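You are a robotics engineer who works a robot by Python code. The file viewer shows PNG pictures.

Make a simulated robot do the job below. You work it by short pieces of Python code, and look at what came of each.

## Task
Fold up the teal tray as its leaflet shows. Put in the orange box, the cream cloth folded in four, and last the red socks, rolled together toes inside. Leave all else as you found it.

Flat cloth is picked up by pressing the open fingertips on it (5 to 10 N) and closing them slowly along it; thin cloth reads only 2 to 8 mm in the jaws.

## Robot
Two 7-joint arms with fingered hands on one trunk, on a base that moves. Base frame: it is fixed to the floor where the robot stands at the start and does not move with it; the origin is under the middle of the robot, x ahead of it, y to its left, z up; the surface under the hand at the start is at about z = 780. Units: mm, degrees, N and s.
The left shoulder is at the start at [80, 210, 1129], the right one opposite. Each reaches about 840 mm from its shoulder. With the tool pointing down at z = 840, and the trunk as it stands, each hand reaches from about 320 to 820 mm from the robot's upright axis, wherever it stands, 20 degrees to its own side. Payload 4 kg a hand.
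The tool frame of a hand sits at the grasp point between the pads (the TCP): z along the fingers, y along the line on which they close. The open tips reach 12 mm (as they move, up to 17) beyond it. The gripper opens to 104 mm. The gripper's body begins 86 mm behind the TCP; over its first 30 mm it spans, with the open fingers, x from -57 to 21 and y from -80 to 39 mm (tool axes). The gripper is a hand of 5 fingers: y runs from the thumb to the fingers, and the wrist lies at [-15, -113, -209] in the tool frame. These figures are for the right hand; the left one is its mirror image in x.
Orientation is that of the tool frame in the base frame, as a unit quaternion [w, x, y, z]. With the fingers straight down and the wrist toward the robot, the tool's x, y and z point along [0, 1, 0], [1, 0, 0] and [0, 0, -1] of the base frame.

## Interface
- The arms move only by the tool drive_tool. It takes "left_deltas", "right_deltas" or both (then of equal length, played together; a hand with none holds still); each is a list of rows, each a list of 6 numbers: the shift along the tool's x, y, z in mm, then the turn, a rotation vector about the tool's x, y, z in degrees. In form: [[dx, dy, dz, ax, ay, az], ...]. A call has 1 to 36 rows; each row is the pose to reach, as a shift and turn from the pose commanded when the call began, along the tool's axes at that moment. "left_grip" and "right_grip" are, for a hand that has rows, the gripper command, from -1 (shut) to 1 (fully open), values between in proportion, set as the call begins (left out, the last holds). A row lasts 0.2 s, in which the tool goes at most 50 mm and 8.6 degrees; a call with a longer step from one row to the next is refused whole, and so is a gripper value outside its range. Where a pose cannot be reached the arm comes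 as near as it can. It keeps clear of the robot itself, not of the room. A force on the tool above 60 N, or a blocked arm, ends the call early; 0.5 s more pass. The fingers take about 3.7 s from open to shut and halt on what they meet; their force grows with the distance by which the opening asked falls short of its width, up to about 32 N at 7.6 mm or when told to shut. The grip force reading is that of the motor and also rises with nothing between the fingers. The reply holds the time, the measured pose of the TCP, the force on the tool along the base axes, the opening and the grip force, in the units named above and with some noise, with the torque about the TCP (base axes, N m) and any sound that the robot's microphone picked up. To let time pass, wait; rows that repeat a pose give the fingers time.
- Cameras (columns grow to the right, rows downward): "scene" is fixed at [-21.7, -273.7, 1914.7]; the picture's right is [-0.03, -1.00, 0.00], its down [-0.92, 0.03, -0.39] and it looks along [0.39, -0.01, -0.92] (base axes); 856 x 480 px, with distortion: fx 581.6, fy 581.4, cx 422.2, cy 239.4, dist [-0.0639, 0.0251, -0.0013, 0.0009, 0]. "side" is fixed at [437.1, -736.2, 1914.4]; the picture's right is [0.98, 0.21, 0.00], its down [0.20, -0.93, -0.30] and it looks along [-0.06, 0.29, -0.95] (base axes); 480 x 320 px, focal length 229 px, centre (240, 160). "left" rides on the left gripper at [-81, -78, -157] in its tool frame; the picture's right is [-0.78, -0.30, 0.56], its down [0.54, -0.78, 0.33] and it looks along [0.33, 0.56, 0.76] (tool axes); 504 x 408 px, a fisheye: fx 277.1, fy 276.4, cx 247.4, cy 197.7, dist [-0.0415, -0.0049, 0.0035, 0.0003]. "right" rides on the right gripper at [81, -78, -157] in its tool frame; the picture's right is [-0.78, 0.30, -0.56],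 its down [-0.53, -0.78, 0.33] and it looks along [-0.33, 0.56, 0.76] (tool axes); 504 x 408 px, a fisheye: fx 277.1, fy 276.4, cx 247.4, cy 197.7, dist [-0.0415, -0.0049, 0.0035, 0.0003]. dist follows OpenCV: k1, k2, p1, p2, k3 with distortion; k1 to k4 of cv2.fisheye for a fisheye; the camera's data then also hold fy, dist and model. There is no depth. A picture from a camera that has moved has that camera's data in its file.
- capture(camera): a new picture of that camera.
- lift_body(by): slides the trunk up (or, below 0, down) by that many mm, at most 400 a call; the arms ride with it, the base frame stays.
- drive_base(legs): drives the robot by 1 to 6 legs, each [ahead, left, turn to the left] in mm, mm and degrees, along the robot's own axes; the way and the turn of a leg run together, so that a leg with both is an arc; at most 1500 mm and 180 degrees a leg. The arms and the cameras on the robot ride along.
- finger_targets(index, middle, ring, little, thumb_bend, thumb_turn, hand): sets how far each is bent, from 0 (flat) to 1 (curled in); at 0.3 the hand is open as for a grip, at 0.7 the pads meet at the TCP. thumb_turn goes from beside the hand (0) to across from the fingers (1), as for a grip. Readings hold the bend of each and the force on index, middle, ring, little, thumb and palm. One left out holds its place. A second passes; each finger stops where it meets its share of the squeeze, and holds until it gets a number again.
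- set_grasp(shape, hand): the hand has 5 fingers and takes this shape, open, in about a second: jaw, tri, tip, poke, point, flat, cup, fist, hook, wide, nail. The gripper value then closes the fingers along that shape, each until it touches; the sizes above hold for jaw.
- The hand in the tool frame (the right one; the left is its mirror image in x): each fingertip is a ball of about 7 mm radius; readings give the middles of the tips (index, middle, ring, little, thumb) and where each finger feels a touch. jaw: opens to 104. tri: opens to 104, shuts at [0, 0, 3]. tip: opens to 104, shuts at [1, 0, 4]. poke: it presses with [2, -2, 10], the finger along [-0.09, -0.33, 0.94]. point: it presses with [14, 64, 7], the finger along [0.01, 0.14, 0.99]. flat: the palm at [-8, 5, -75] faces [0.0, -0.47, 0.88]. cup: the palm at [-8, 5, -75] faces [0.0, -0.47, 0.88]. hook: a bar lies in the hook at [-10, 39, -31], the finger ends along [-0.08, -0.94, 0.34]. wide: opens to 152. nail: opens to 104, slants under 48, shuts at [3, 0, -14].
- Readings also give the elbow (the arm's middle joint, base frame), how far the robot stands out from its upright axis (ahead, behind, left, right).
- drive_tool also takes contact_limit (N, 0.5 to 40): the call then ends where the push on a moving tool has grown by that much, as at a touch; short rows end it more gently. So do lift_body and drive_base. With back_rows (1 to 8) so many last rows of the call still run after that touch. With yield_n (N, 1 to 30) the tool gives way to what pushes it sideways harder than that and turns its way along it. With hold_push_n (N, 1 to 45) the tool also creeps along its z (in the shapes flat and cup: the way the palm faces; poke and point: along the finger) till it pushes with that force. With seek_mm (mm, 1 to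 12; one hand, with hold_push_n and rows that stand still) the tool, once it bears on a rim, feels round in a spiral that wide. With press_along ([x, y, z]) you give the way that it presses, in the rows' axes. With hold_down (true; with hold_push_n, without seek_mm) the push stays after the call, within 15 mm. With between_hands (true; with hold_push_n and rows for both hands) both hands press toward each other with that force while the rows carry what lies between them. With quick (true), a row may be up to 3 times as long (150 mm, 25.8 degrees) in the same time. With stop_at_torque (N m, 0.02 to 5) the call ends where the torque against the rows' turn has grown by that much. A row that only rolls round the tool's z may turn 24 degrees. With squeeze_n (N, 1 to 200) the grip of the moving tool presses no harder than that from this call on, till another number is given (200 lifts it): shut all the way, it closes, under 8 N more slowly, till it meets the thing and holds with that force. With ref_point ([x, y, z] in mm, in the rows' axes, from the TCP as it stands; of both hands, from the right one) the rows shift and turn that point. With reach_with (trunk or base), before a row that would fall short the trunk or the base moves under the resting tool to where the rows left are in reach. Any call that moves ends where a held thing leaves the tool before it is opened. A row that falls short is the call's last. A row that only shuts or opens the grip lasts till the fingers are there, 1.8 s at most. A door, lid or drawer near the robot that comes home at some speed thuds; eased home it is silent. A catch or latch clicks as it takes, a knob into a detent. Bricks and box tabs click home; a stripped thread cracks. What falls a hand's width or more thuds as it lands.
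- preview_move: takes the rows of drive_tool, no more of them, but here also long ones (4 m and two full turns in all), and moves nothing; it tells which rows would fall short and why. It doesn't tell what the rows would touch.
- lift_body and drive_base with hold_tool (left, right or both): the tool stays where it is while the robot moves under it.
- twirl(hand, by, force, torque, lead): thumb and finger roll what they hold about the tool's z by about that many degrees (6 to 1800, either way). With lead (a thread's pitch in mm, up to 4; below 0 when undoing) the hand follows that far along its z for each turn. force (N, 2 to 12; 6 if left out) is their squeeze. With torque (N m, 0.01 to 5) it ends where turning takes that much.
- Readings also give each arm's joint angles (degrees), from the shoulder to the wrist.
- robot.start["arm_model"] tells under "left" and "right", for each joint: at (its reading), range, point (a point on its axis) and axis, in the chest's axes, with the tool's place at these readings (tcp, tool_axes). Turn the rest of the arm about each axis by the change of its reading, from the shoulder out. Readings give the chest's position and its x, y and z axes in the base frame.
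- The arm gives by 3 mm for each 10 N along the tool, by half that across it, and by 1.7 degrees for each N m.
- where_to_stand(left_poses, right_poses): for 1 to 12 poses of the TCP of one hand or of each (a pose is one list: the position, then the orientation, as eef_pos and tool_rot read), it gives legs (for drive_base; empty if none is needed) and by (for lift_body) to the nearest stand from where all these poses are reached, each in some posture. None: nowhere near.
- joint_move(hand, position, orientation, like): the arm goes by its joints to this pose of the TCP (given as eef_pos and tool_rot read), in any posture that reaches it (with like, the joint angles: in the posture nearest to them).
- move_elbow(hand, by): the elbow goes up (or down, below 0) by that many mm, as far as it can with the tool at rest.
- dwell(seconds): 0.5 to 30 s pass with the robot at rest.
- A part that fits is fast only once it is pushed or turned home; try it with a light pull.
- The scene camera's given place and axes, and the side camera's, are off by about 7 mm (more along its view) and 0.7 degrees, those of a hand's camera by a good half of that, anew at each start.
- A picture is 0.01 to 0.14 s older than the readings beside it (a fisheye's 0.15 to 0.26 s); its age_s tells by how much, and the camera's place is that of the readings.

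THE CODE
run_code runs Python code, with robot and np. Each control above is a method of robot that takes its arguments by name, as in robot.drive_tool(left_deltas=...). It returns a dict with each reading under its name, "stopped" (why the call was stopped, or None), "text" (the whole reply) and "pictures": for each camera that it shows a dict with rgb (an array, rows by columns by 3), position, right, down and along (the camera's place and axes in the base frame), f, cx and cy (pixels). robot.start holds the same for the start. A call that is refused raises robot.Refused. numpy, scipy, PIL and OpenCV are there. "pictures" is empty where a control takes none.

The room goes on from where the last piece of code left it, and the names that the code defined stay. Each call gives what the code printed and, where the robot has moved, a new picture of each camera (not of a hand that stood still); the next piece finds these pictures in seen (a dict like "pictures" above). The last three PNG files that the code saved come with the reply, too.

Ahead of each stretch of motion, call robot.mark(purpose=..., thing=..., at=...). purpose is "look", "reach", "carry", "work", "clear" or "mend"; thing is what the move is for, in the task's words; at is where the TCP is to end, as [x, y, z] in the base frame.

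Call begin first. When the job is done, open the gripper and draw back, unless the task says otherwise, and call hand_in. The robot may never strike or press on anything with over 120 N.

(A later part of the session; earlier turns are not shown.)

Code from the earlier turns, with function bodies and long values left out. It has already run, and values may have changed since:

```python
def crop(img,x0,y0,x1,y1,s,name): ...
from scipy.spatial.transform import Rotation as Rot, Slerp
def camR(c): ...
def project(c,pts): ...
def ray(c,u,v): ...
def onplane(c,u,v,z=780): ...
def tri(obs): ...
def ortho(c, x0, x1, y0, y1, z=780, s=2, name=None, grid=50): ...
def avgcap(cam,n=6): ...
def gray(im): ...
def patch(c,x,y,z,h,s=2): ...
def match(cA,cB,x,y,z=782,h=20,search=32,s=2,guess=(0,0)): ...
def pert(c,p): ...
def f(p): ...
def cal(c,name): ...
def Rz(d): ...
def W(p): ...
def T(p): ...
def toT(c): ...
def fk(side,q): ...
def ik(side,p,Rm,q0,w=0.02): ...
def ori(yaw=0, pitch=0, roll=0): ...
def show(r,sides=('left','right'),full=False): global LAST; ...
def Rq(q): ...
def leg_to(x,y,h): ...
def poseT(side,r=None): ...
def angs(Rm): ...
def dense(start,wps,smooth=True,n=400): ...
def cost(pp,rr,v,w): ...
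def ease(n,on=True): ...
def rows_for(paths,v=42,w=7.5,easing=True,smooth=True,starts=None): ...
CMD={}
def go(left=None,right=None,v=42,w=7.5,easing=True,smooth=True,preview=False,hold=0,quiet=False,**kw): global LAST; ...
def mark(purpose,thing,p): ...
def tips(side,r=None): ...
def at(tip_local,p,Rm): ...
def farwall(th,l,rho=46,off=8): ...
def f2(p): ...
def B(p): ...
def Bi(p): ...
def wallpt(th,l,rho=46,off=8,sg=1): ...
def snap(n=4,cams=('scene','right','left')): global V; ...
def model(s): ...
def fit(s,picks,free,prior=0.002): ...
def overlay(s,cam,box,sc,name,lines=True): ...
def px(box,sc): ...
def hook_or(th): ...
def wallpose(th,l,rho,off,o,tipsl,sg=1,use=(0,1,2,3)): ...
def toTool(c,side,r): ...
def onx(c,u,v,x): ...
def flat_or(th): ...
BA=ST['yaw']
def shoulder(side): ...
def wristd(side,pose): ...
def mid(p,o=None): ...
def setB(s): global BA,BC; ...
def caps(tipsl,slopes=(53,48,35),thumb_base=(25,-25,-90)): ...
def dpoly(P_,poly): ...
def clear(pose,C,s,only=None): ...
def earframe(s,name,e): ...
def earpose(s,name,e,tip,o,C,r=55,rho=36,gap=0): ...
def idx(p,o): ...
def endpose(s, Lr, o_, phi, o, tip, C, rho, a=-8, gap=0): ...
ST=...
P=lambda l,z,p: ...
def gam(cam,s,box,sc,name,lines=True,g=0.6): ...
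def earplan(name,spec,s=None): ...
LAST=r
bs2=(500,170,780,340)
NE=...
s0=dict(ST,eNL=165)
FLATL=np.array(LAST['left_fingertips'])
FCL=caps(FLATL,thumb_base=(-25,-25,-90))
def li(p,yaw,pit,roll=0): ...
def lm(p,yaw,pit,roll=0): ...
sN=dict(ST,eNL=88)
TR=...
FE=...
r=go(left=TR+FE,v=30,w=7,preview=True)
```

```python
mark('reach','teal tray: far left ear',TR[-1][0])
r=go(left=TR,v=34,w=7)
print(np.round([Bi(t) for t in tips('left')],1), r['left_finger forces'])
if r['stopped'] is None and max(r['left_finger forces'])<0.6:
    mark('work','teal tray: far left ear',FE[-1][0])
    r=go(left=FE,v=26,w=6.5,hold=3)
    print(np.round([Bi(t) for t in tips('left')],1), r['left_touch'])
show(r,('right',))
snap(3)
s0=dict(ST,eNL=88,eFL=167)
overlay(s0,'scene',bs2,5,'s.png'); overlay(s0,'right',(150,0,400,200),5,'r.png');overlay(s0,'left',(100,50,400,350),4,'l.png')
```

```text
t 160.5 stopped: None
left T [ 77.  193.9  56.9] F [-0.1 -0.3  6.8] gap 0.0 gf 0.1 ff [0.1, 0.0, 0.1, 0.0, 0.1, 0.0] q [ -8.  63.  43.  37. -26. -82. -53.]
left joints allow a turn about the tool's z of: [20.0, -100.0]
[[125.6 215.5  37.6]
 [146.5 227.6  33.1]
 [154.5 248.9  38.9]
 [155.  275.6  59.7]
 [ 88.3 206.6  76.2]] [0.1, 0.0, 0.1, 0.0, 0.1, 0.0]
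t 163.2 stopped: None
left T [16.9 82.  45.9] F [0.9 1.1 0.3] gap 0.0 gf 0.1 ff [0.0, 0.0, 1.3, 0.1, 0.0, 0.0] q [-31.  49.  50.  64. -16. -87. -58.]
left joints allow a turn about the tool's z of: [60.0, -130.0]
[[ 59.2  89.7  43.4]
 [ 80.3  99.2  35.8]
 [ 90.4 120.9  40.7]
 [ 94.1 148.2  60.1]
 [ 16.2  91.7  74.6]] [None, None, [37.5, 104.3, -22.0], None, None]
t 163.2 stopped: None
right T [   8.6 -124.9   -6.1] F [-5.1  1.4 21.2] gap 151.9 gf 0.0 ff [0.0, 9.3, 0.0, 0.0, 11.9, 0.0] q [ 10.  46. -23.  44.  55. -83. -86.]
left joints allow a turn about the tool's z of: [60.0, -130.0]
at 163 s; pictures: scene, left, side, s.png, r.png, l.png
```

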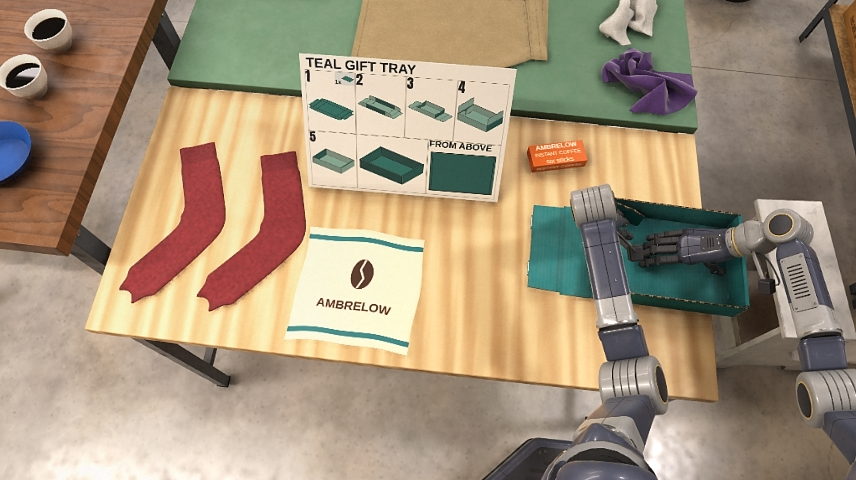

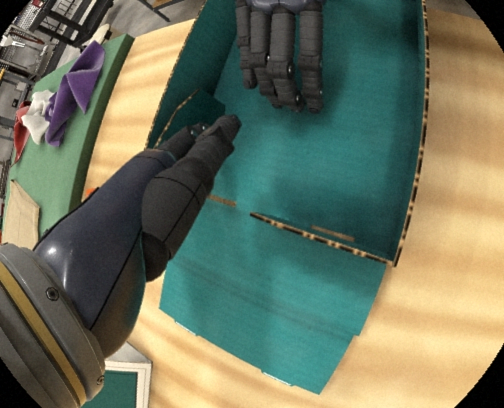

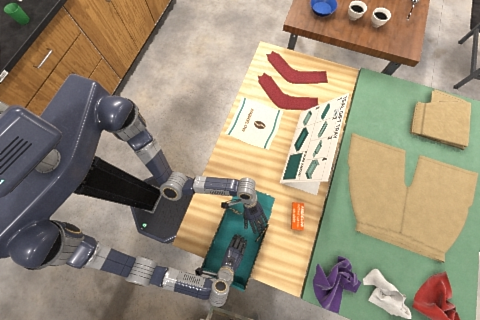

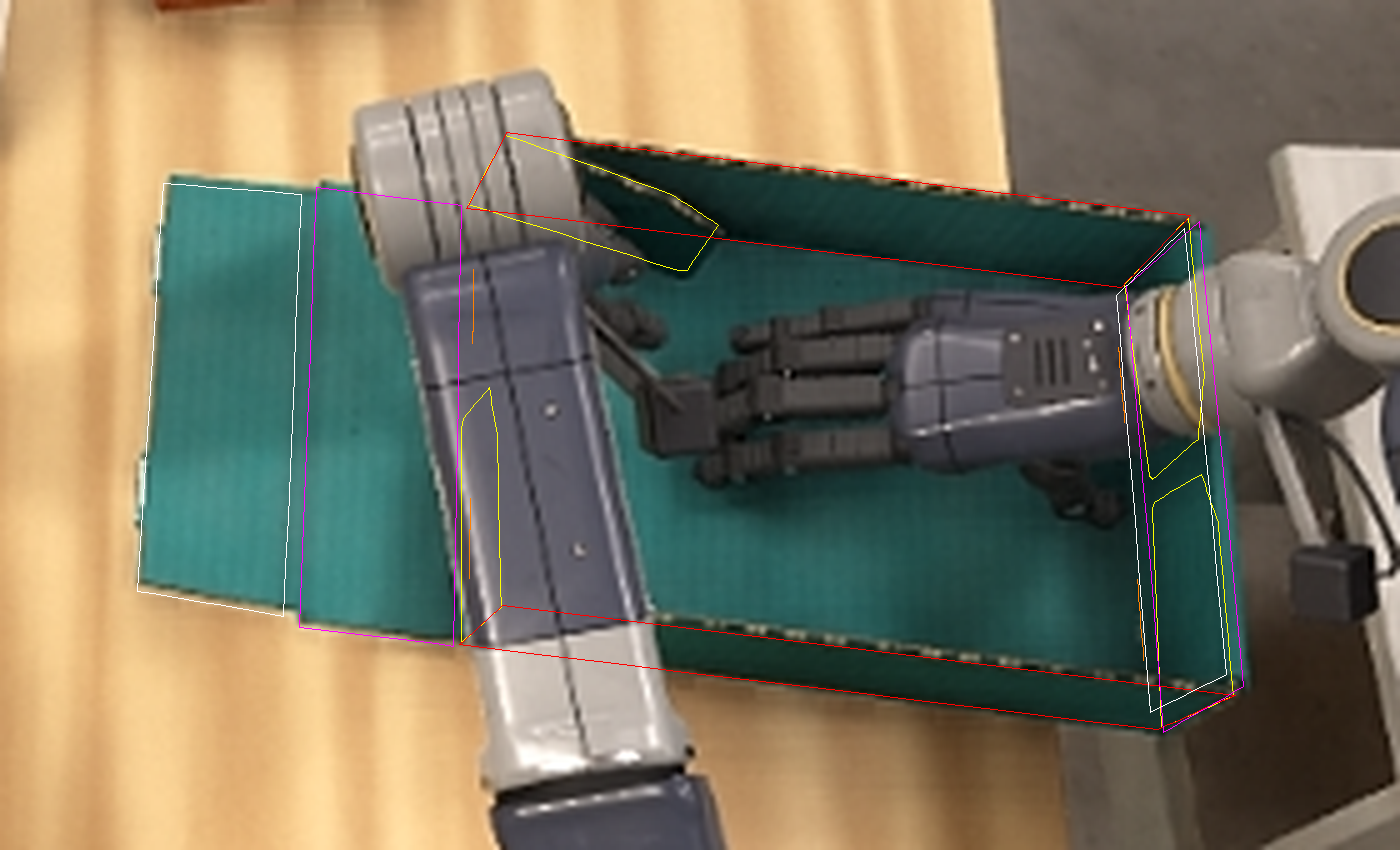

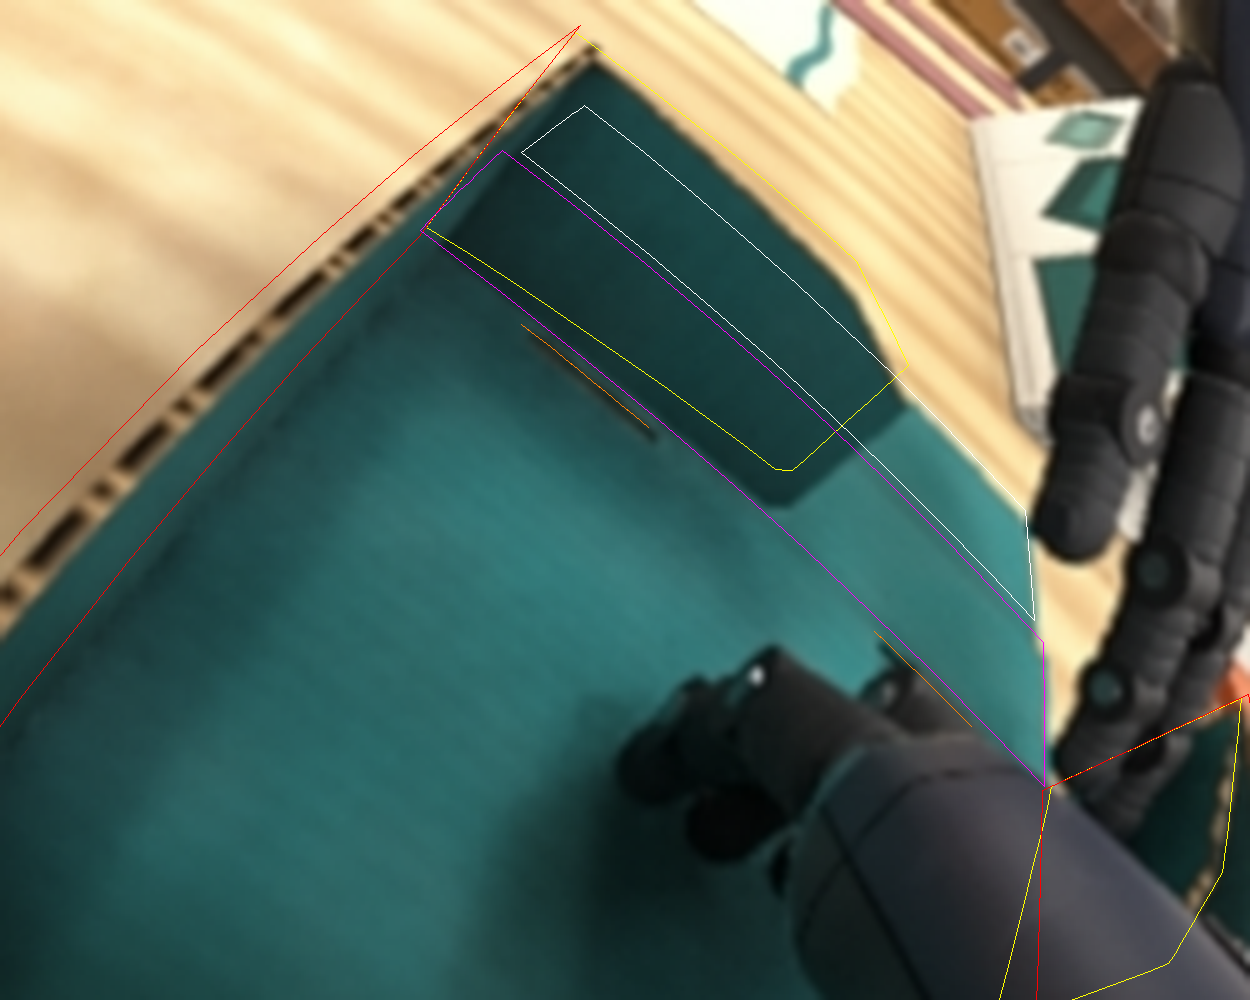

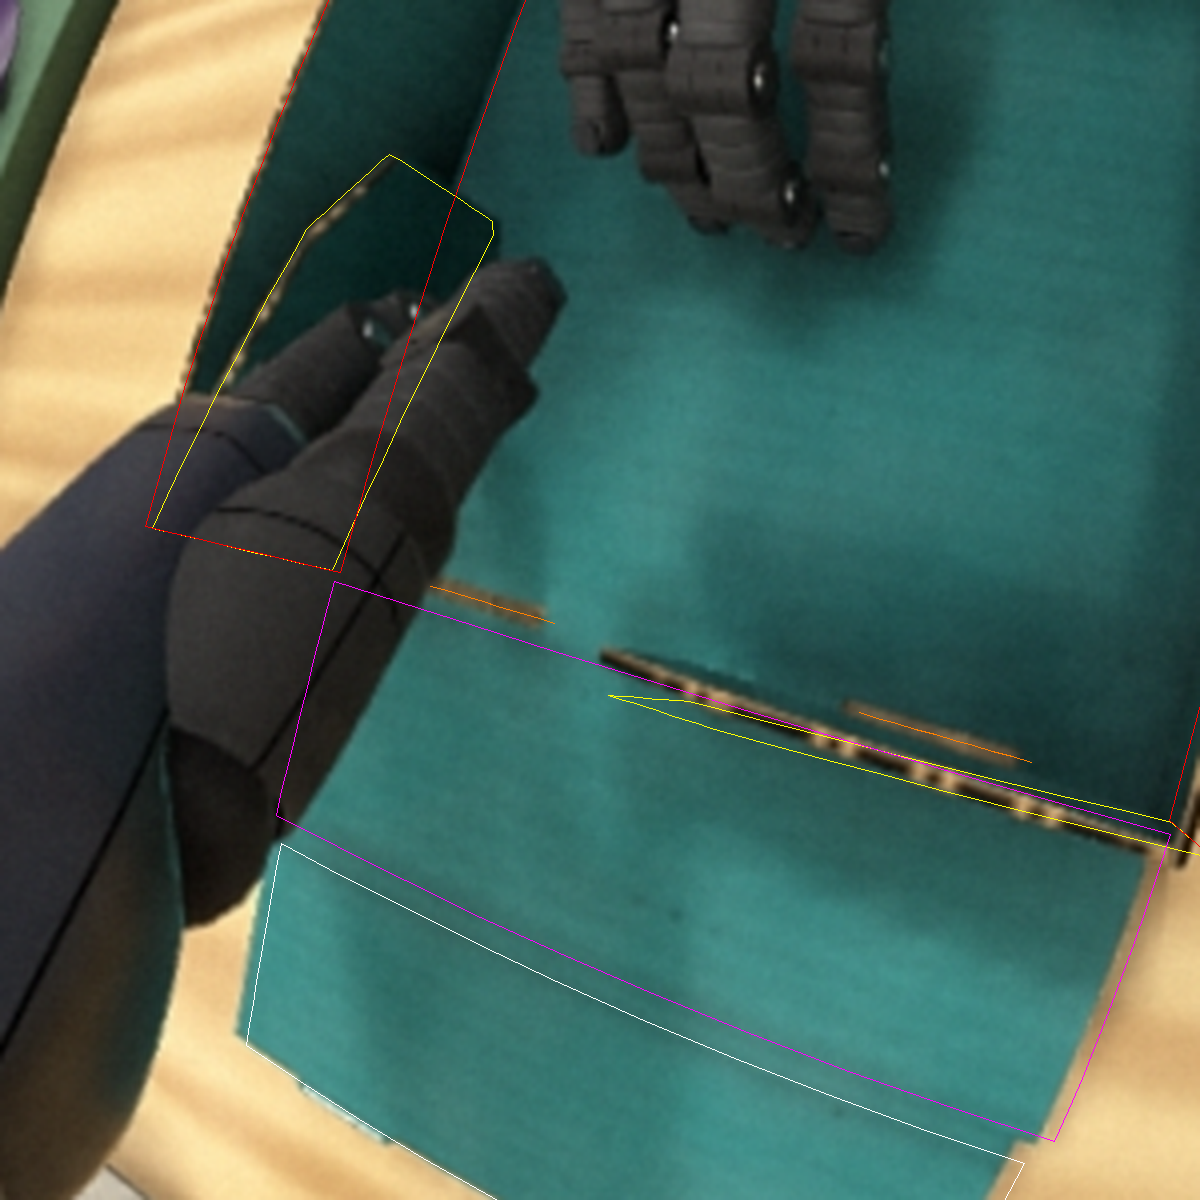

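```python
pl3=px((100,50,400,350),4); ps2=px(bs2,5)
picks=[('scene','iFL',ps2(170,177)),('scene','iNL',ps2(139,583)),('scene','sFL',ps2(477,303)),('scene','sNL',ps2(472,535)),('left','iFL',pl3(238,1032)),('left','sNL',pl3(935,731)),('left','sFL',pl3(491,599)),('left','oNL',pl3(1036,1142)),('left','eNL3',pl3(602,655)),('scene','wNR',ps2(1230,692)),('scene','wFR',ps2(1190,216))]
s1=fit(dict(ST,eNL=92),picks,['a','l','yaw','oL','eNL'])
ST.update({k:s1[k] for k in('a','l','yaw','eNL')}); ST['eFL']=91; setB(ST)
FLATL=np.array(LAST['left_fingertips']); FCL=caps(FLATL,thumb_base=(-25,-25,-90)); print(FLATL)
OUT=[li([45,116,45],-46,-14),li([36,155,48],-50,-12),lm([30,215,42],-58,-6),lm([8,275,32],-65,3),lm([-2,297,20],-68,8),lm([-4,297,8.5],-68,8)]
for P_ in OUT: print(round(wristd('left',P_)),{k:v for k,v in clear(P_,FCL,ST,['wF','wN','eFL','eNL','iL','oL']).items() if v[0]<25})
r=go(left=OUT,v=34,preview=True)
```

```text
{'a': 19.3, 'l': -85.2, 'yaw': -1.6, 'oL': 0.1, 'eNL': 91.2} res [0.8 0.4 0.5 0.7 0.7 0.8 2.1 1.3 0.8 1.5 1.1]
[[-11.4  95.9 -24.8]
 [ 10.1 106.1 -19.7]
 [ 32.8  97.4 -22.6]
 [ 55.   76.8 -37.5]
 [-39.8  56.8 -47. ]]
481 {'eFL': (-6.0, 2), 'wF': (19.5, 2)}
480 {'eFL': (3.7, 0), 'eNL': (23.4, 4)}
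483 {}
523 {'iL': (24.5, 1)}
552 {'iL': (19.4, 1)}
556 {'iL': (12.4, 1)}
9 rows; every row is in reach
left fingertips at the last pose, as now bent (base frame): [[438.0, -500.0, 795.0], [461.0, -506.0, 791.0], [481.0, -492.0, 793.0], [498.0, -465.0, 804.0], [401.0, -466.0, 811.0]]
at 163 s; pictures: scene, side
```

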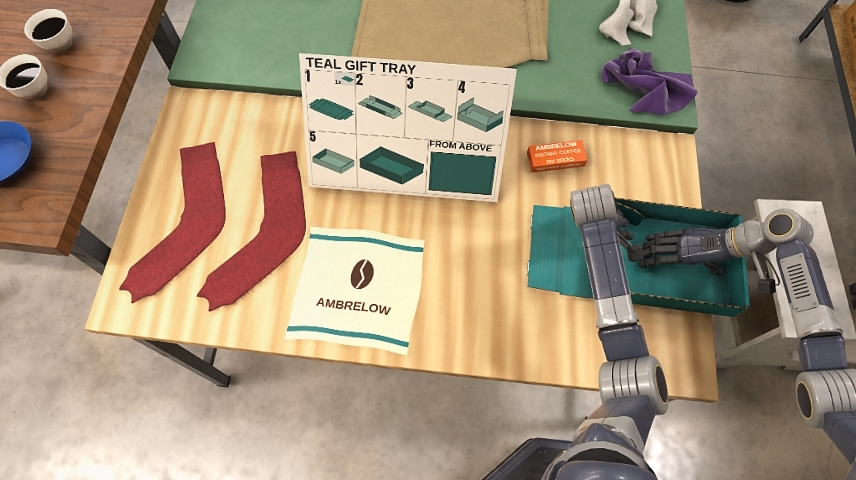

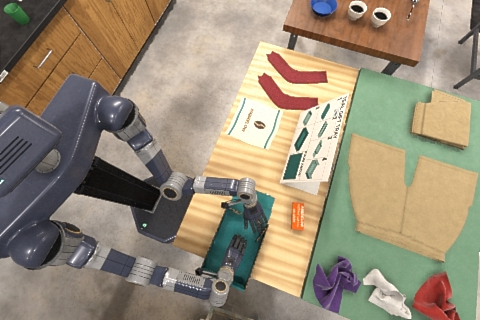

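```python
OUT[-1]=lm([-4,297,10.5],-68,8)
mark('reach','teal tray: left end flap',OUT[-1][0])
r=go(left=OUT,v=34)
print(np.round([Bi(t) for t in tips('left')],1), r['left_finger forces'])
mark('work','teal tray: tip its left flap up',poseT('right')[0])
# pitch about the thumb tip: rotation about the tool's x axis
ax=np.degrees(Rot.from_matrix(ori(0,0).T@ori(0,6)).as_rotvec()); print(ax)
rows=[[0,0,0,*(ax*k/4)] for k in(1,2,3,4,4,4,4)]
r=robot.drive_tool(right_deltas=[[float(x) for x in w_] for w_ in rows],ref_point=[0,-85,-12],hold_push_n=12,hold_down=True); show(r); CMD.pop('right',None)
print(np.round([Bi(t) for t in tips('right')],1), angs(poseT('right')[1]))
snap(3)
overlay(ST,'scene',bs2,5,'s.png'); overlay(ST,'left',(100,0,400,300),4,'l.png')
```

```text
t 165.6 stopped: None
left T [-21.7 305.2 -21.6] F [-1.9 -0.3  5.6] gap 0.0 gf 0.1 ff [0.0, 0.1, 0.0, 0.0, 0.0, 0.0] q [  15.   50.   52.   38.    2.  -98. -116.]
left joints allow a turn about the tool's z of: [30.0, -230.0]
[[-27.9 300.   13.1]
 [ -2.7 298.4   9.1]
 [ 12.2 316.6   7.9]
 [ 25.7 344.3  23.1]
 [-70.1 327.9  29.7]] [0.0, 0.1, 0.0, 0.0, 0.0, 0.0]
[-6.  0.  0.]
t 167.2 stopped: None
left T [-21.1 304.9 -21.9] F [-2.4 -0.6  4.8] gap 0.0 gf 0.1 ff [0.1, 0.0, 0.0, 0.0, 0.0, 0.0] q [  15.   50.   52.   39.    2.  -98. -116.]
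right T [   9.2 -126.3   -0.3] F [-3.3 -0.8 12.1] gap 151.9 gf 0.1 ff [0.0, 1.0, 0.2, 0.0, 10.6, 0.0] q [ 11.  45. -20.  43.  58. -84. -89.]
right joints allow a turn about the tool's z of: [210.0, -30.0]
[[ -14.4   39.    21. ]
 [   1.8   40.5   19.6]
 [  17.9   39.1   22. ]
 [  37.3   32.1   42.9]
 [  -8.6 -127.2    3.4]] [88.45744398  6.34081384 -0.15562888]
at 167 s; pictures: scene, right, left, side, s.png, l.png
```

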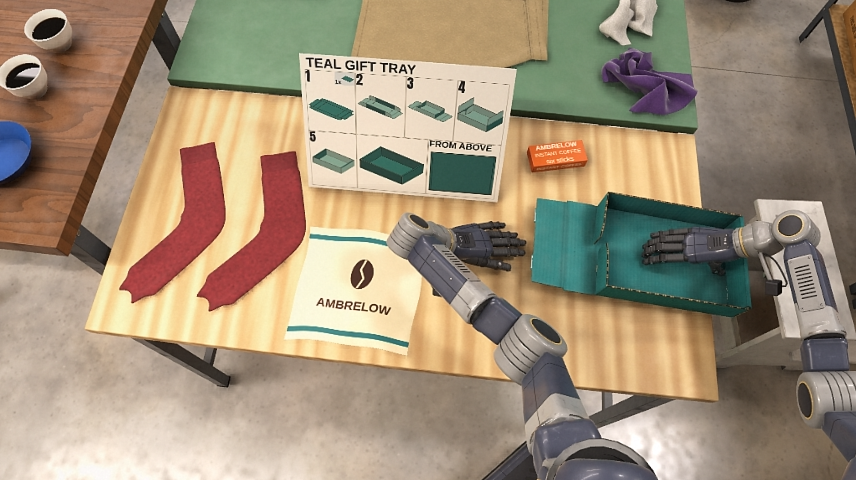

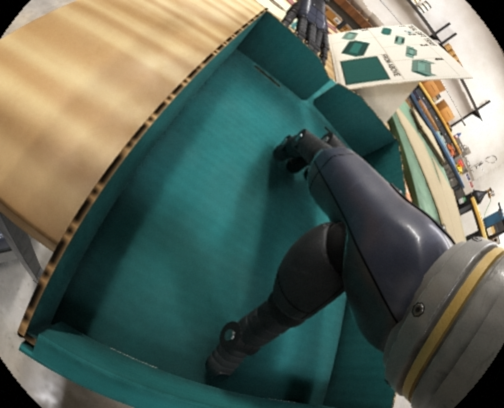

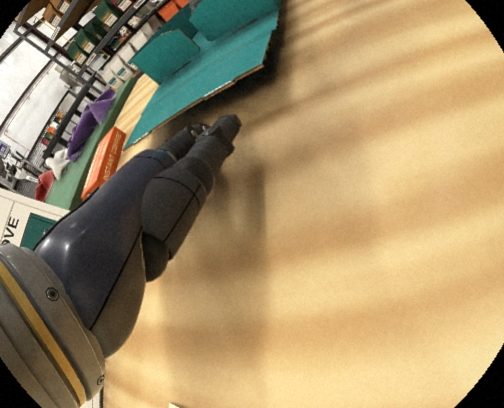

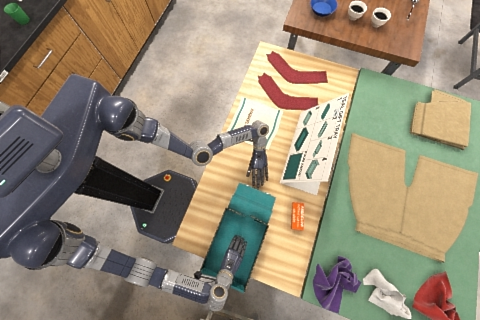

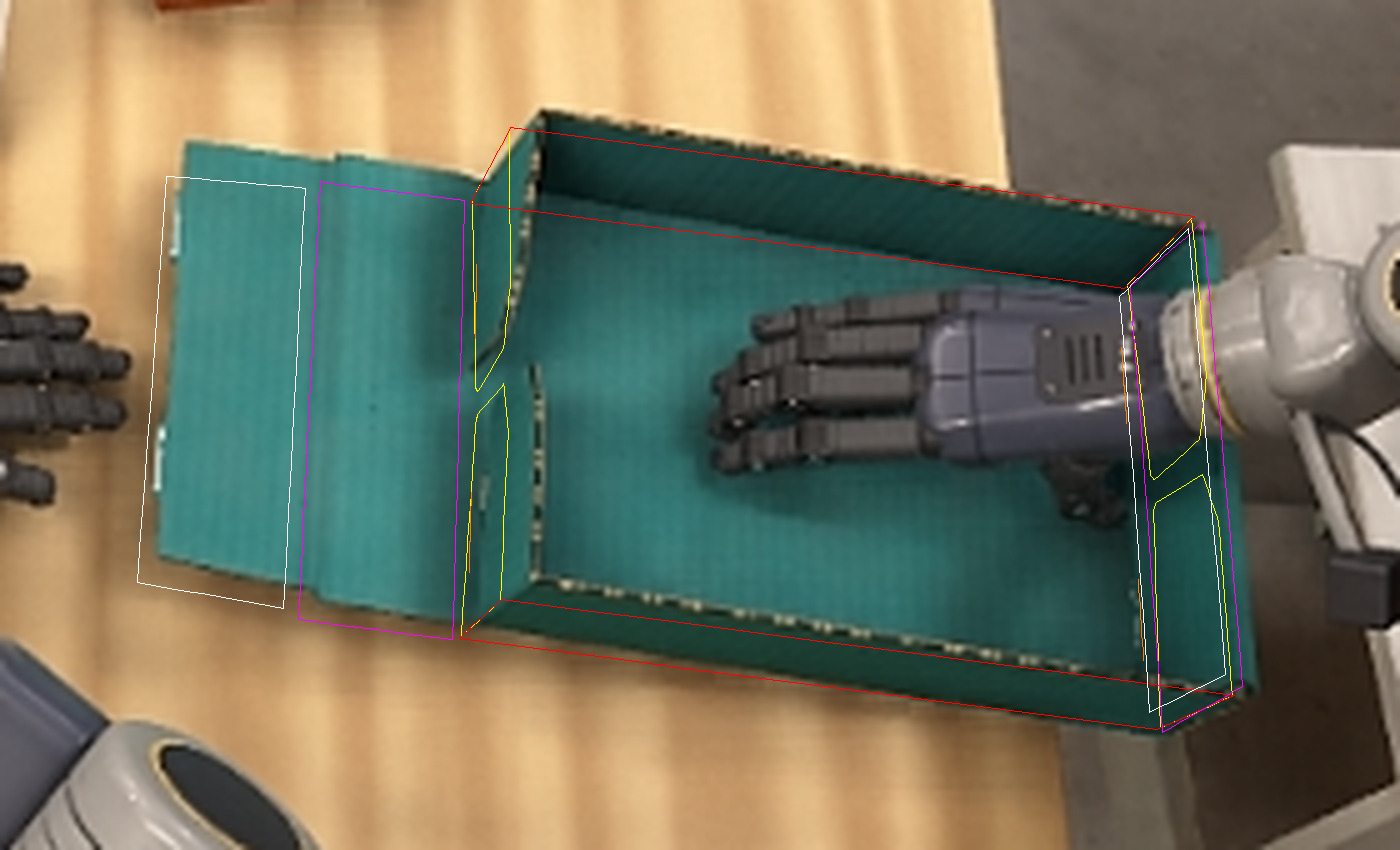

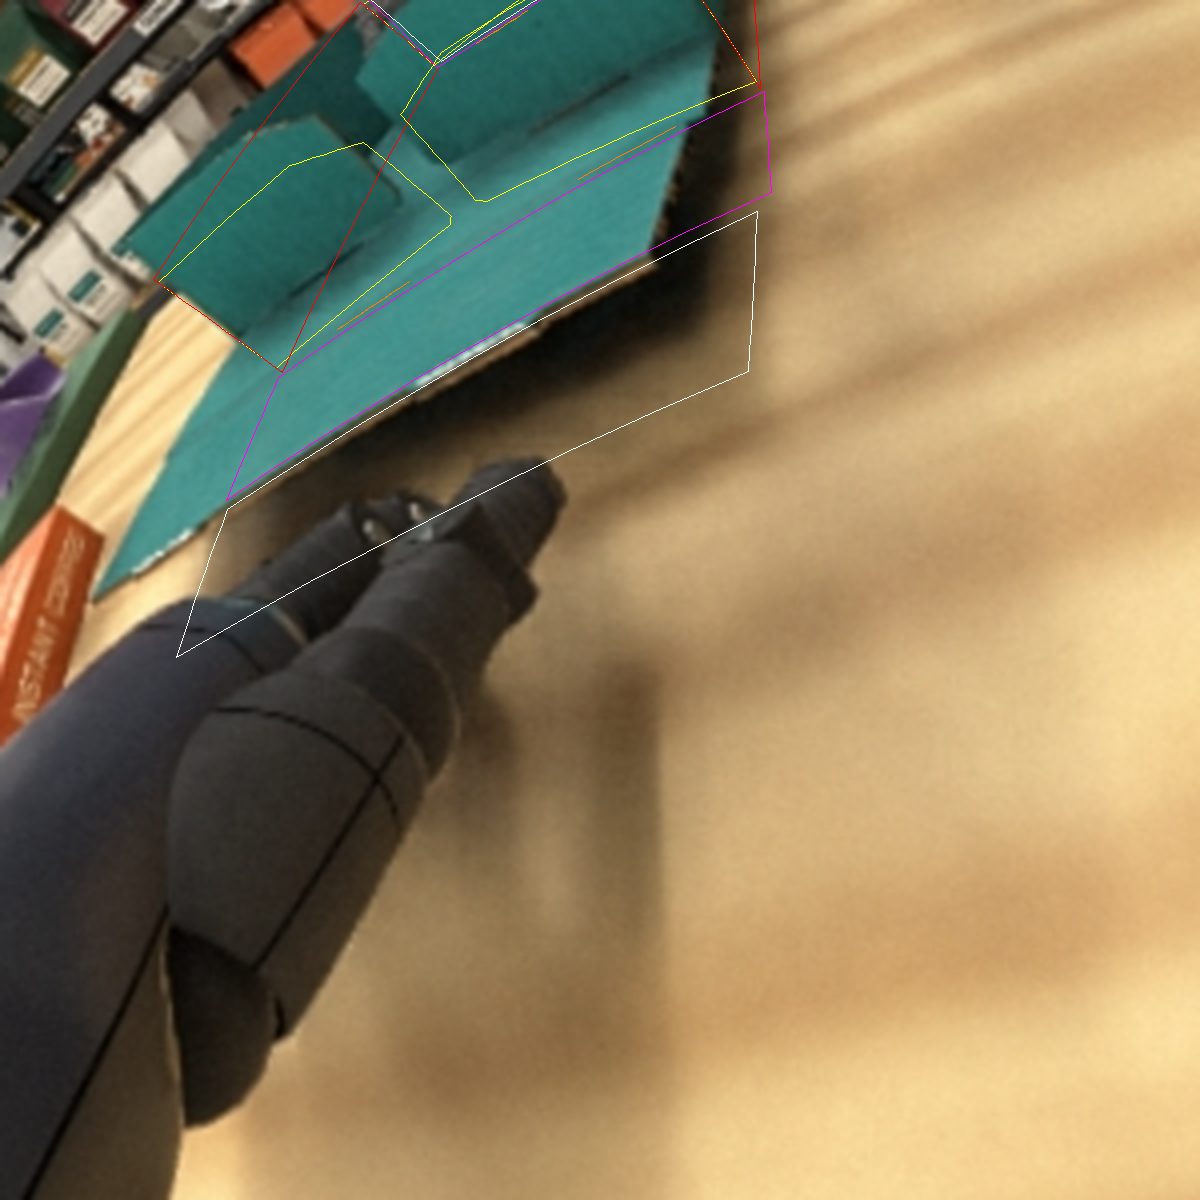

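```python
pl4=px((100,0,400,300),4)
picks=[('scene','iFL',ps2(187,142)),('scene','iNL',ps2(160,556)),('scene','oFL',ps2(338,154)),('scene','oNL',ps2(320,598)),('scene','wFL',ps2(543,111)),('scene','wNL',ps2(534,578)),('scene','eNL3',ps2(535,366)),('scene','eFL3',ps2(500,347)),('scene','eFL2',ps2(472,372)),
('left','iFL',pl4(95,598)),('left','iNL',pl4(650,262)),('left','eFL3',pl4(318,118)),('left','eFL2',pl4(400,192)),('left','eNL3',pl4(358,76)),('left','eNL2',pl4(432,158)),('left','wFL',pl4(115,247)),('scene','wNR',ps2(1240,694)),('scene','wFR',ps2(1198,218))]
s1=fit(dict(ST,roll=-5,z=12),picks,['a','l','z','yaw','roll','pitch','oL','eNL','eFL'])
overlay(s1,'scene',(520,180,680,310),8,'s.png'); overlay(s1,'left',(100,0,320,160),6,'l.png')
```

```text
{'a': 22.2, 'l': -86.9, 'z': 8.5, 'yaw': -1.4, 'roll': 0.1, 'pitch': 4.8, 'oL': 0.6, 'eNL': 91.5, 'eFL': 84.6} res [0.5 0.8 0.4 0.5 1.7 1.  0.6 6.4 1.6 0.7 1.  1.2 0.7 1.4 1.6 2.1 0.5 0.5]
at 167 s; pictures: s.png, l.png
```

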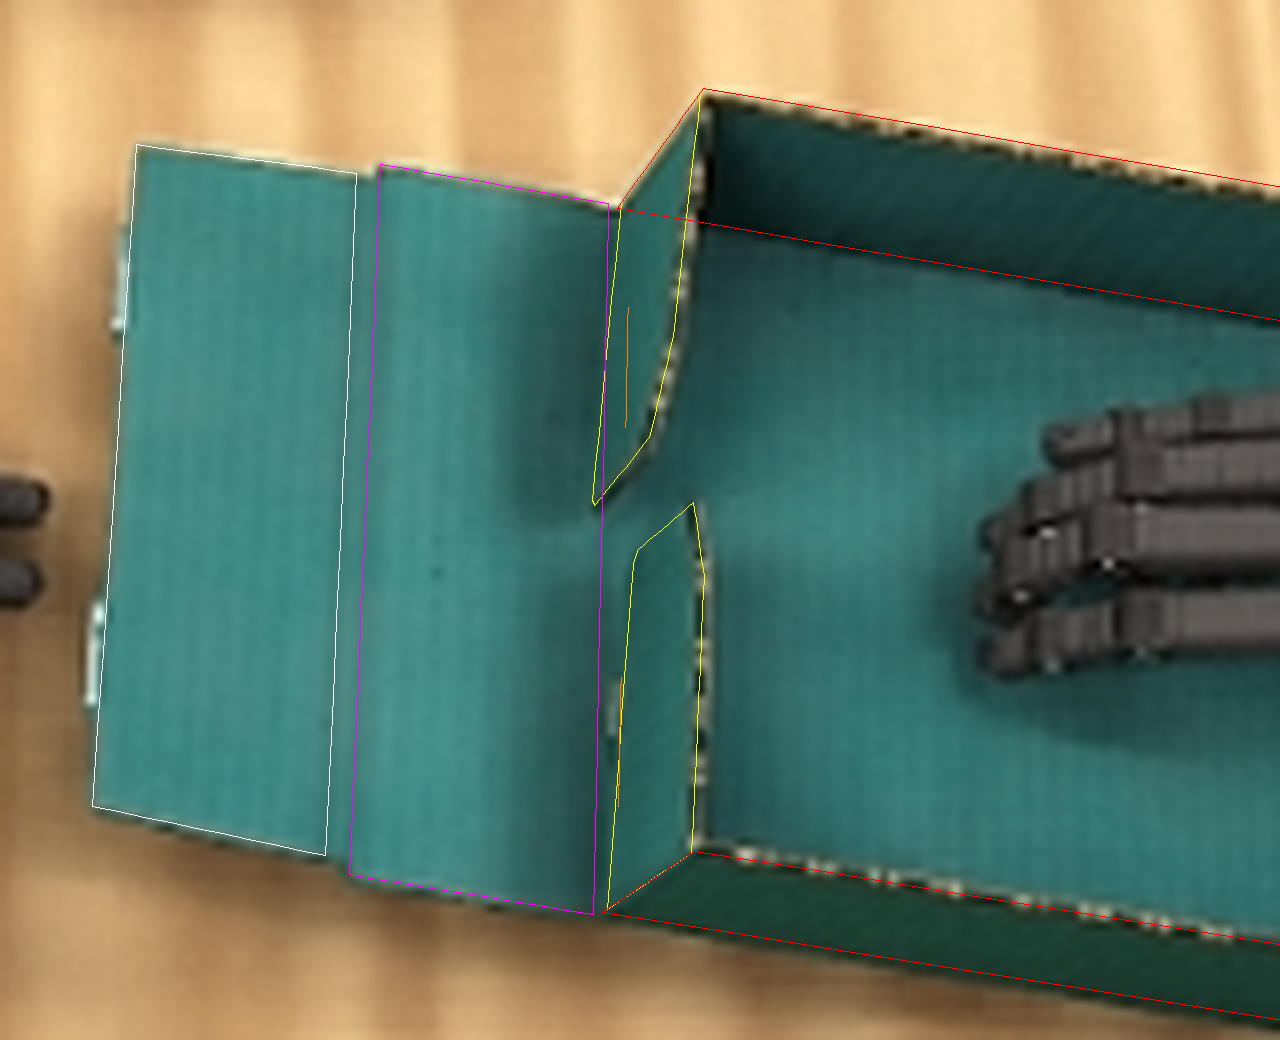

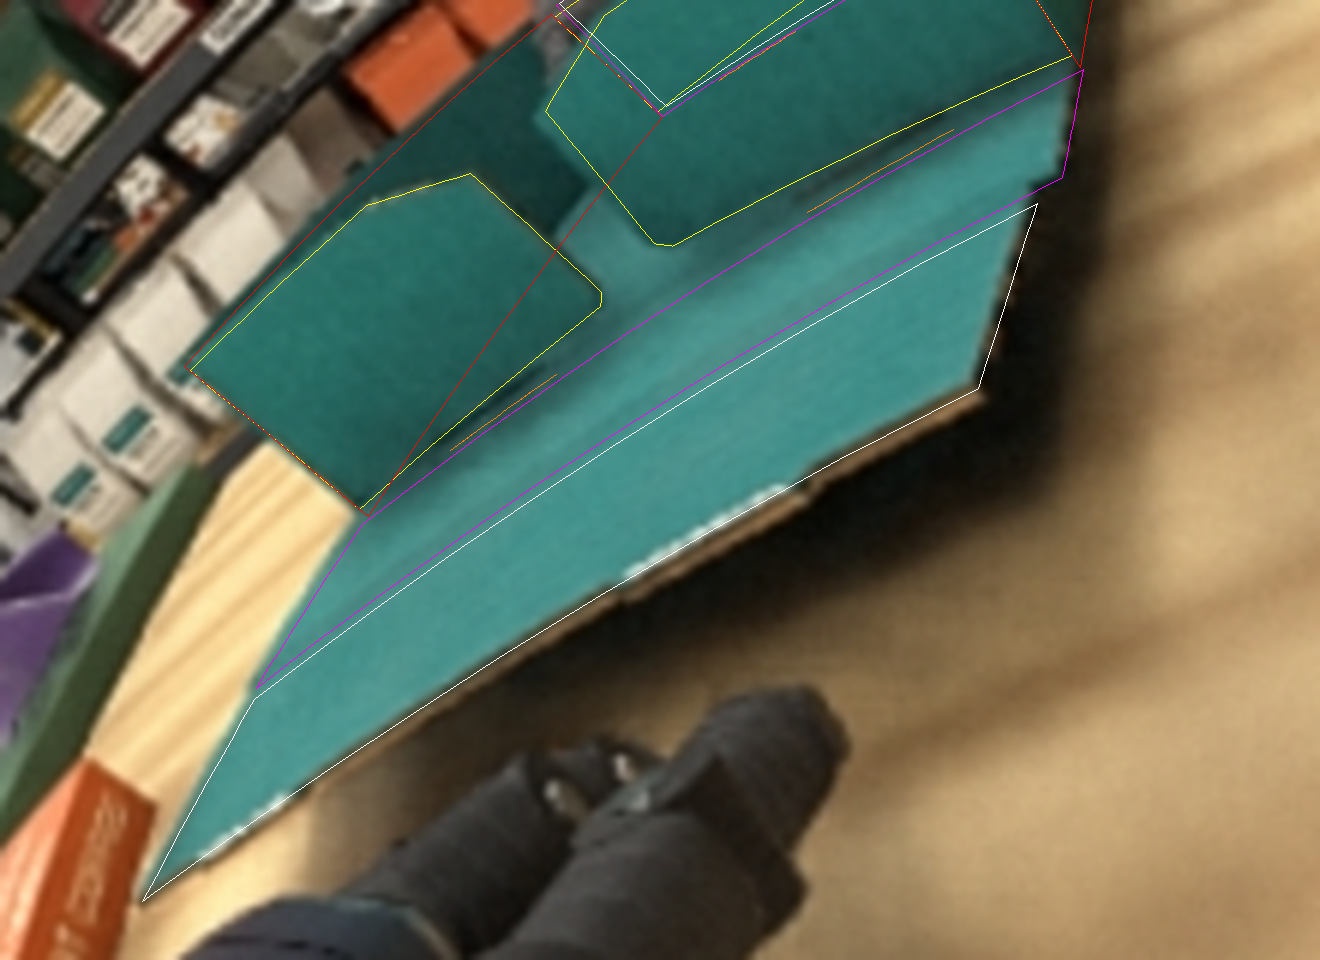

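```python
ST.update(eFL=85,eNL=91)
U=lm([-3,262,11],-68,8)
mark('reach','teal tray: left end flap',U[0])
r=go(left=[U],v=22)
print(np.round([Bi(t) for t in tips('left')],1), r['left_finger forces'])
mark('work','teal tray: hold its base down',poseT('right')[0])
ax=np.array([7.,0,0])
rows=[[0,0,0,*(ax*k/4)] for k in(1,2,3,4,4,4,4)]
r=robot.drive_tool(right_deltas=[[float(x) for x in w_] for w_ in rows],ref_point=[0,-85,-12],hold_push_n=28,hold_down=True); show(r); CMD.pop('right',None)
print(np.round([Bi(t) for t in tips('right')],1), angs(poseT('right')[1])); print(np.round([Bi(t) for t in tips('left')],1))
snap(3)
overlay(dict(ST,oL=11),'scene',bs2,5,'s.png'); overlay(dict(ST,oL=11),'left',(100,0,400,300),4,'l.png')
print(r['left_fingertips'])
def endplan(spec):
    out=[]
    for o_,phi,yaw,pit,rho in spec:
        P_,ss=endpose(ST,'L',o_,phi,ori(BA+yaw,pit,0),FLATL[1],FCL,rho,a=2)
        print(o_,phi,np.round(Bi(P_[0]+P_[1]@FLATL[1]),1),round(wristd('left',P_)),{k:v for k,v in clear(P_,FCL,ss,['iL','oL','wF','wN']).items() if v[0]<12})
        out.append(P_)
    return out
UP=endplan([(15,0,-69,8,46),(30,0,-72,8,46),(50,0,-76,8,46),(70,0,-80,9,46),(90,0,-84,11,46),(91,25,-84,13,46),(91,50,-84,13,46)])
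```

```text
t 168.8 stopped: None
left T [-21.2 269.7 -20.5] F [-0.6  2.2  0.3] gap 0.0 gf 0.1 ff [0.5, 0.0, 0.0, 0.0, 0.0, 0.0] q [   7.   48.   56.   46.    2.  -99. -114.]
left joints allow a turn about the tool's z of: [40.0, -230.0]
[[-27.  264.3  13.9]
 [ -1.2 262.9  10.2]
 [ 13.7 281.2   8.9]
 [ 27.3 308.8  24.1]
 [-68.5 292.5  30.8]] [0.5, 0.0, 0.0, 0.0, 0.0, 0.0]
t 170.7 stopped: None
left T [-22.2 269.6 -20.3] F [-0.9  2.9  0. ] gap 96.0 gf 0.0 ff [1.4, 0.1, 0.0, 0.0, 0.0, 0.0] q [   7.   48.   56.   46.    2.  -99. -114.]
right T [  10.2 -125.3   -6.3] F [-4.2 -6.4 29.2] gap 151.8 gf 0.1 ff [0.1, 13.9, 0.0, 0.0, 12.7, 0.0] q [  9.  46. -22.  43.  54. -83. -87.]
right joints allow a turn about the tool's z of: [190.0, -30.0]
[[ -14.2   41.3    7.6]
 [   2.    43.7    6.9]
 [  18.4   42.1    9.2]
 [  37.7   37.    30.7]
 [  -9.3 -124.9    5.6]] [88.70204908  1.4168225  -0.45821262]
[[-27.8 265.6  13.4]
 [ -2.2 262.8  10.4]
 [ 12.7 281.    9.1]
 [ 26.3 308.7  24.3]
 [-69.4 292.3  31. ]]
[[-11.4, 94.5, -24.0], [11.3, 106.3, -19.4], [32.0, 95.0, -19.7], [55.0, 76.8, -37.5], [-39.8, 56.8, -47.0]]
15 0 [  2.  265.3  10.3] 549 {'iL': (-0.3, 0)}
30 0 [  2.  255.1  46.5] 540 {'iL': (-0.2, 1)}
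50 0 [  2.  228.1  84.4] 531 {'iL': (-0.1, 1)}
70 0 [  2.  194.4 106.9] 529 {'iL': (0.0, 1)}
90 0 [  2.  155.  116.5] 533 {'iL': (0.0, 1)}
91 25 [  2.  131.4 114.9] 531 {'iL': (-0.0, 1)}
91 50 [  2.  112.5 104.6] 530 {'iL': (-0.0, 1)}
at 171 s; pictures: scene, right, left, side, s.png, l.png
```

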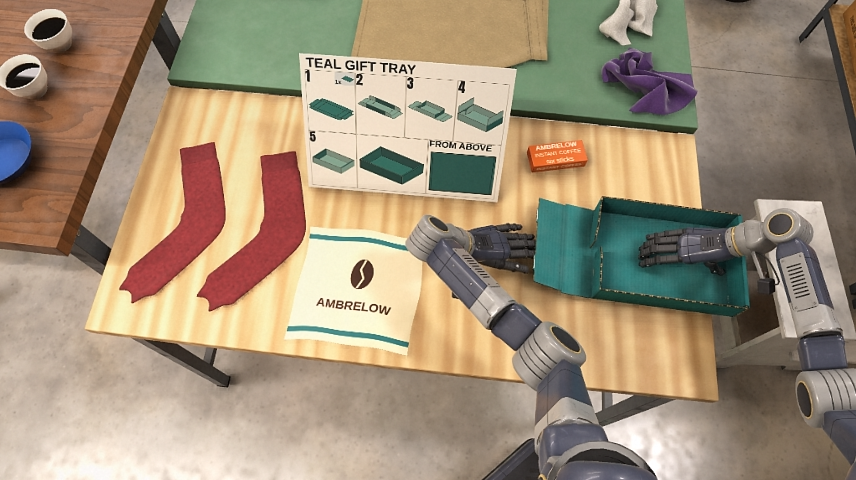

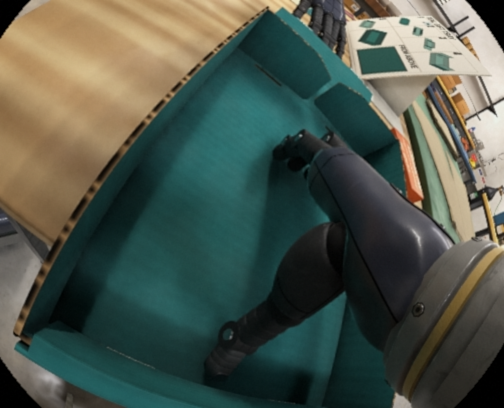

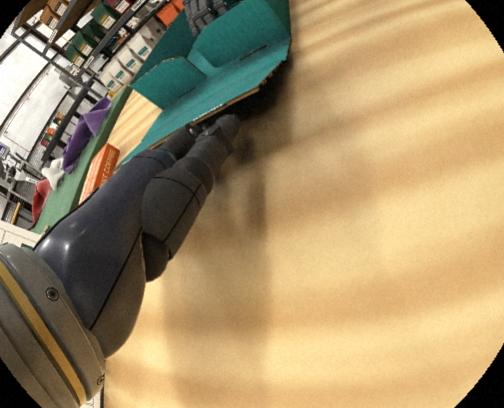

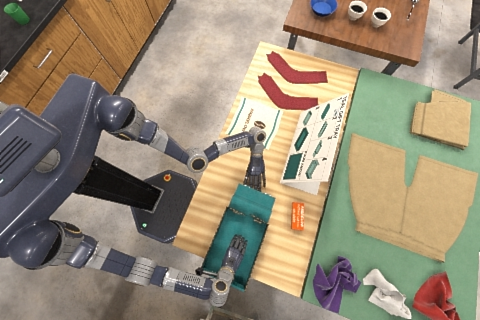

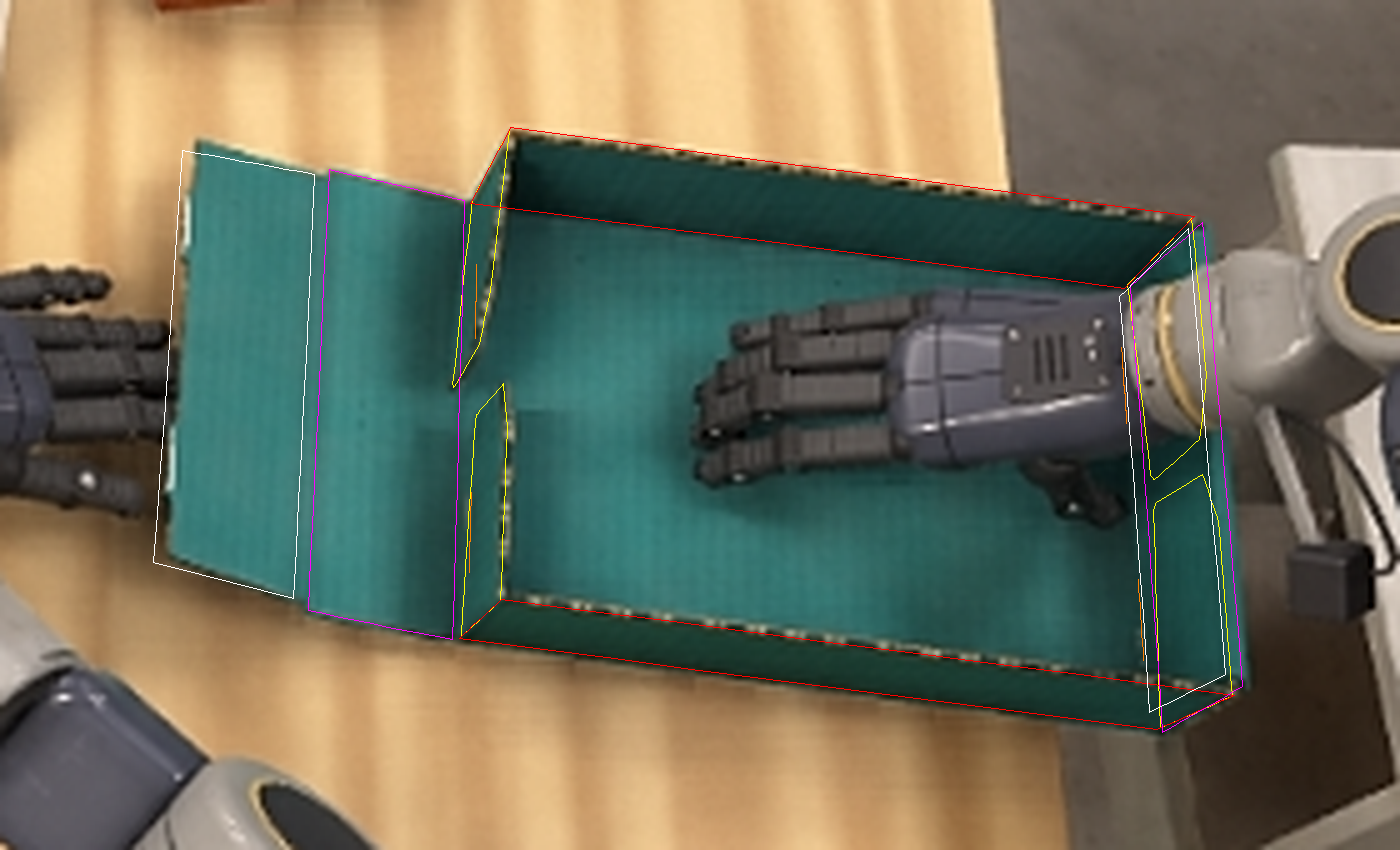

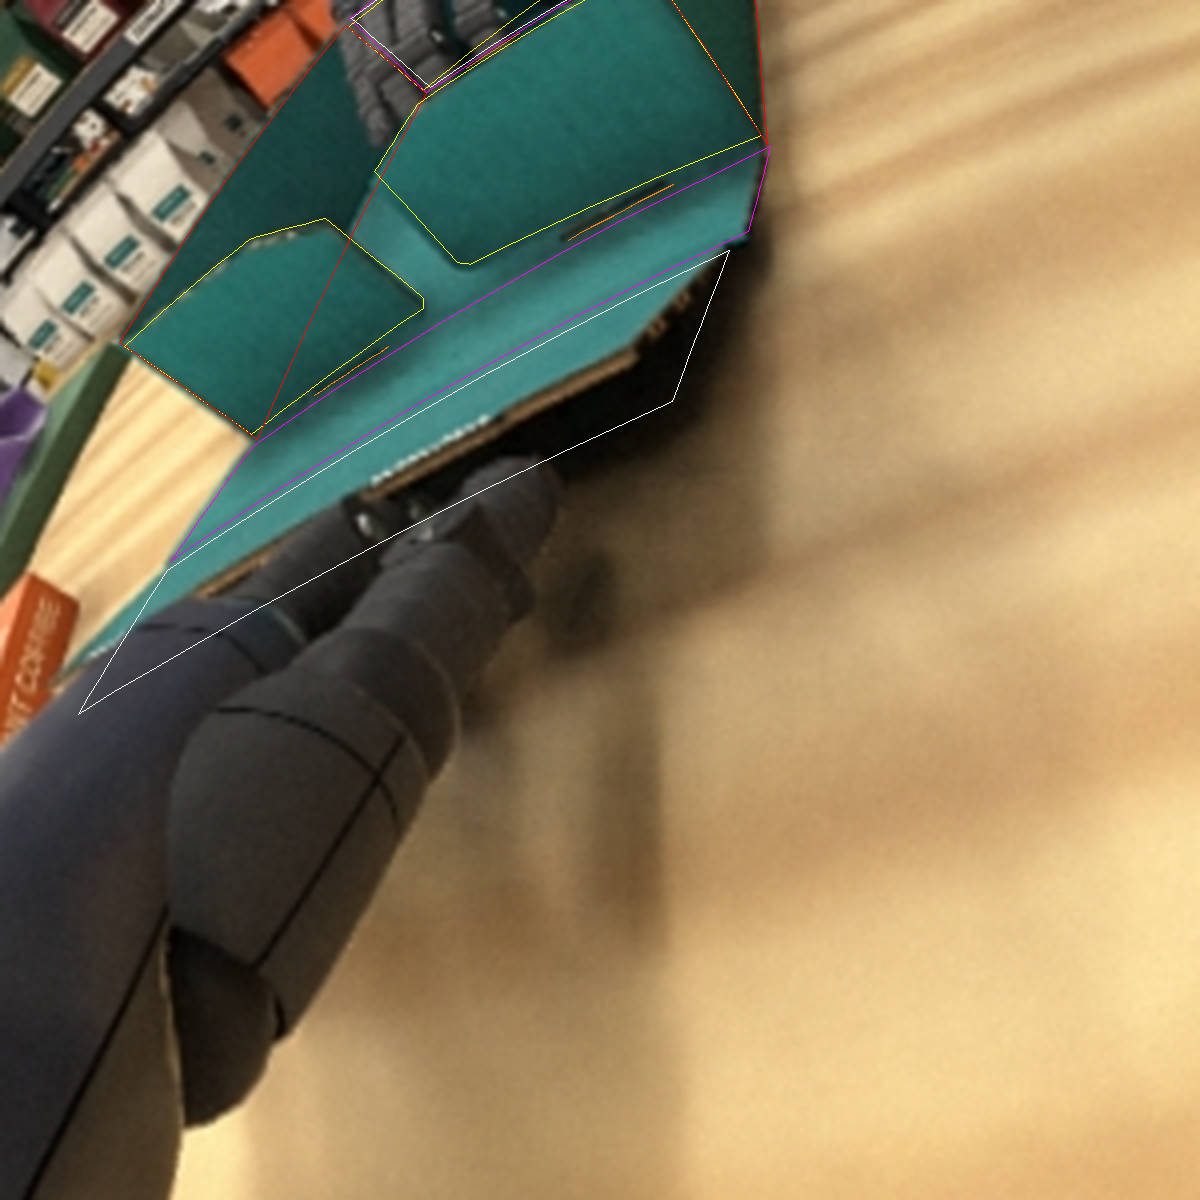

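```python
mark('work','teal tray: left end wall',UP[-1][0])
r=go(left=UP[1:],v=20,w=5,hold=1)
print(np.round([Bi(t) for t in tips('left')],1), r['left_touch']); show(r,('right',))
snap(3)
s0=dict(ST,oL=89,tL=27,iL=25,eFL=90,eNL=90)
overlay(s0,'scene',(540,170,700,320),8,'s.png'); overlay(s0,'left',(100,0,400,300),4,'l.png'); overlay(s0,'right',(200,0,420,180),6,'r.png')
```

```text
t 174.0 stopped: None
left T [  6.4 125.8  65.7] F [-0.2  6.3  6.2] gap 96.0 gf 0.1 ff [0.0, 2.8, 0.0, 0.1, 0.0, 0.0] q [  -9.   54.   55.   50.    6. -108. -107.]
left joints allow a turn about the tool's z of: [50.0, -240.0]
[[-20.1 122.7 108.7]
 [  2.9 113.1 107.4]
 [ 22.6 126.7 103.7]
 [ 43.  150.9 116.9]
 [-53.6 161.8 121.3]] [None, [10.3, 110.4, -16.1], None, None, None]
t 174.0 stopped: None
right T [   9.6 -125.2   -6.4] F [-5.2 -6.5 28.6] gap 151.9 gf 0.2 ff [0.0, 14.2, 0.0, 0.1, 12.5, 0.0] q [  9.  46. -22.  43.  54. -83. -86.]
left joints allow a turn about the tool's z of: [50.0, -240.0]
at 174 s; pictures: scene, left, side, s.png, l.png, r.png
```

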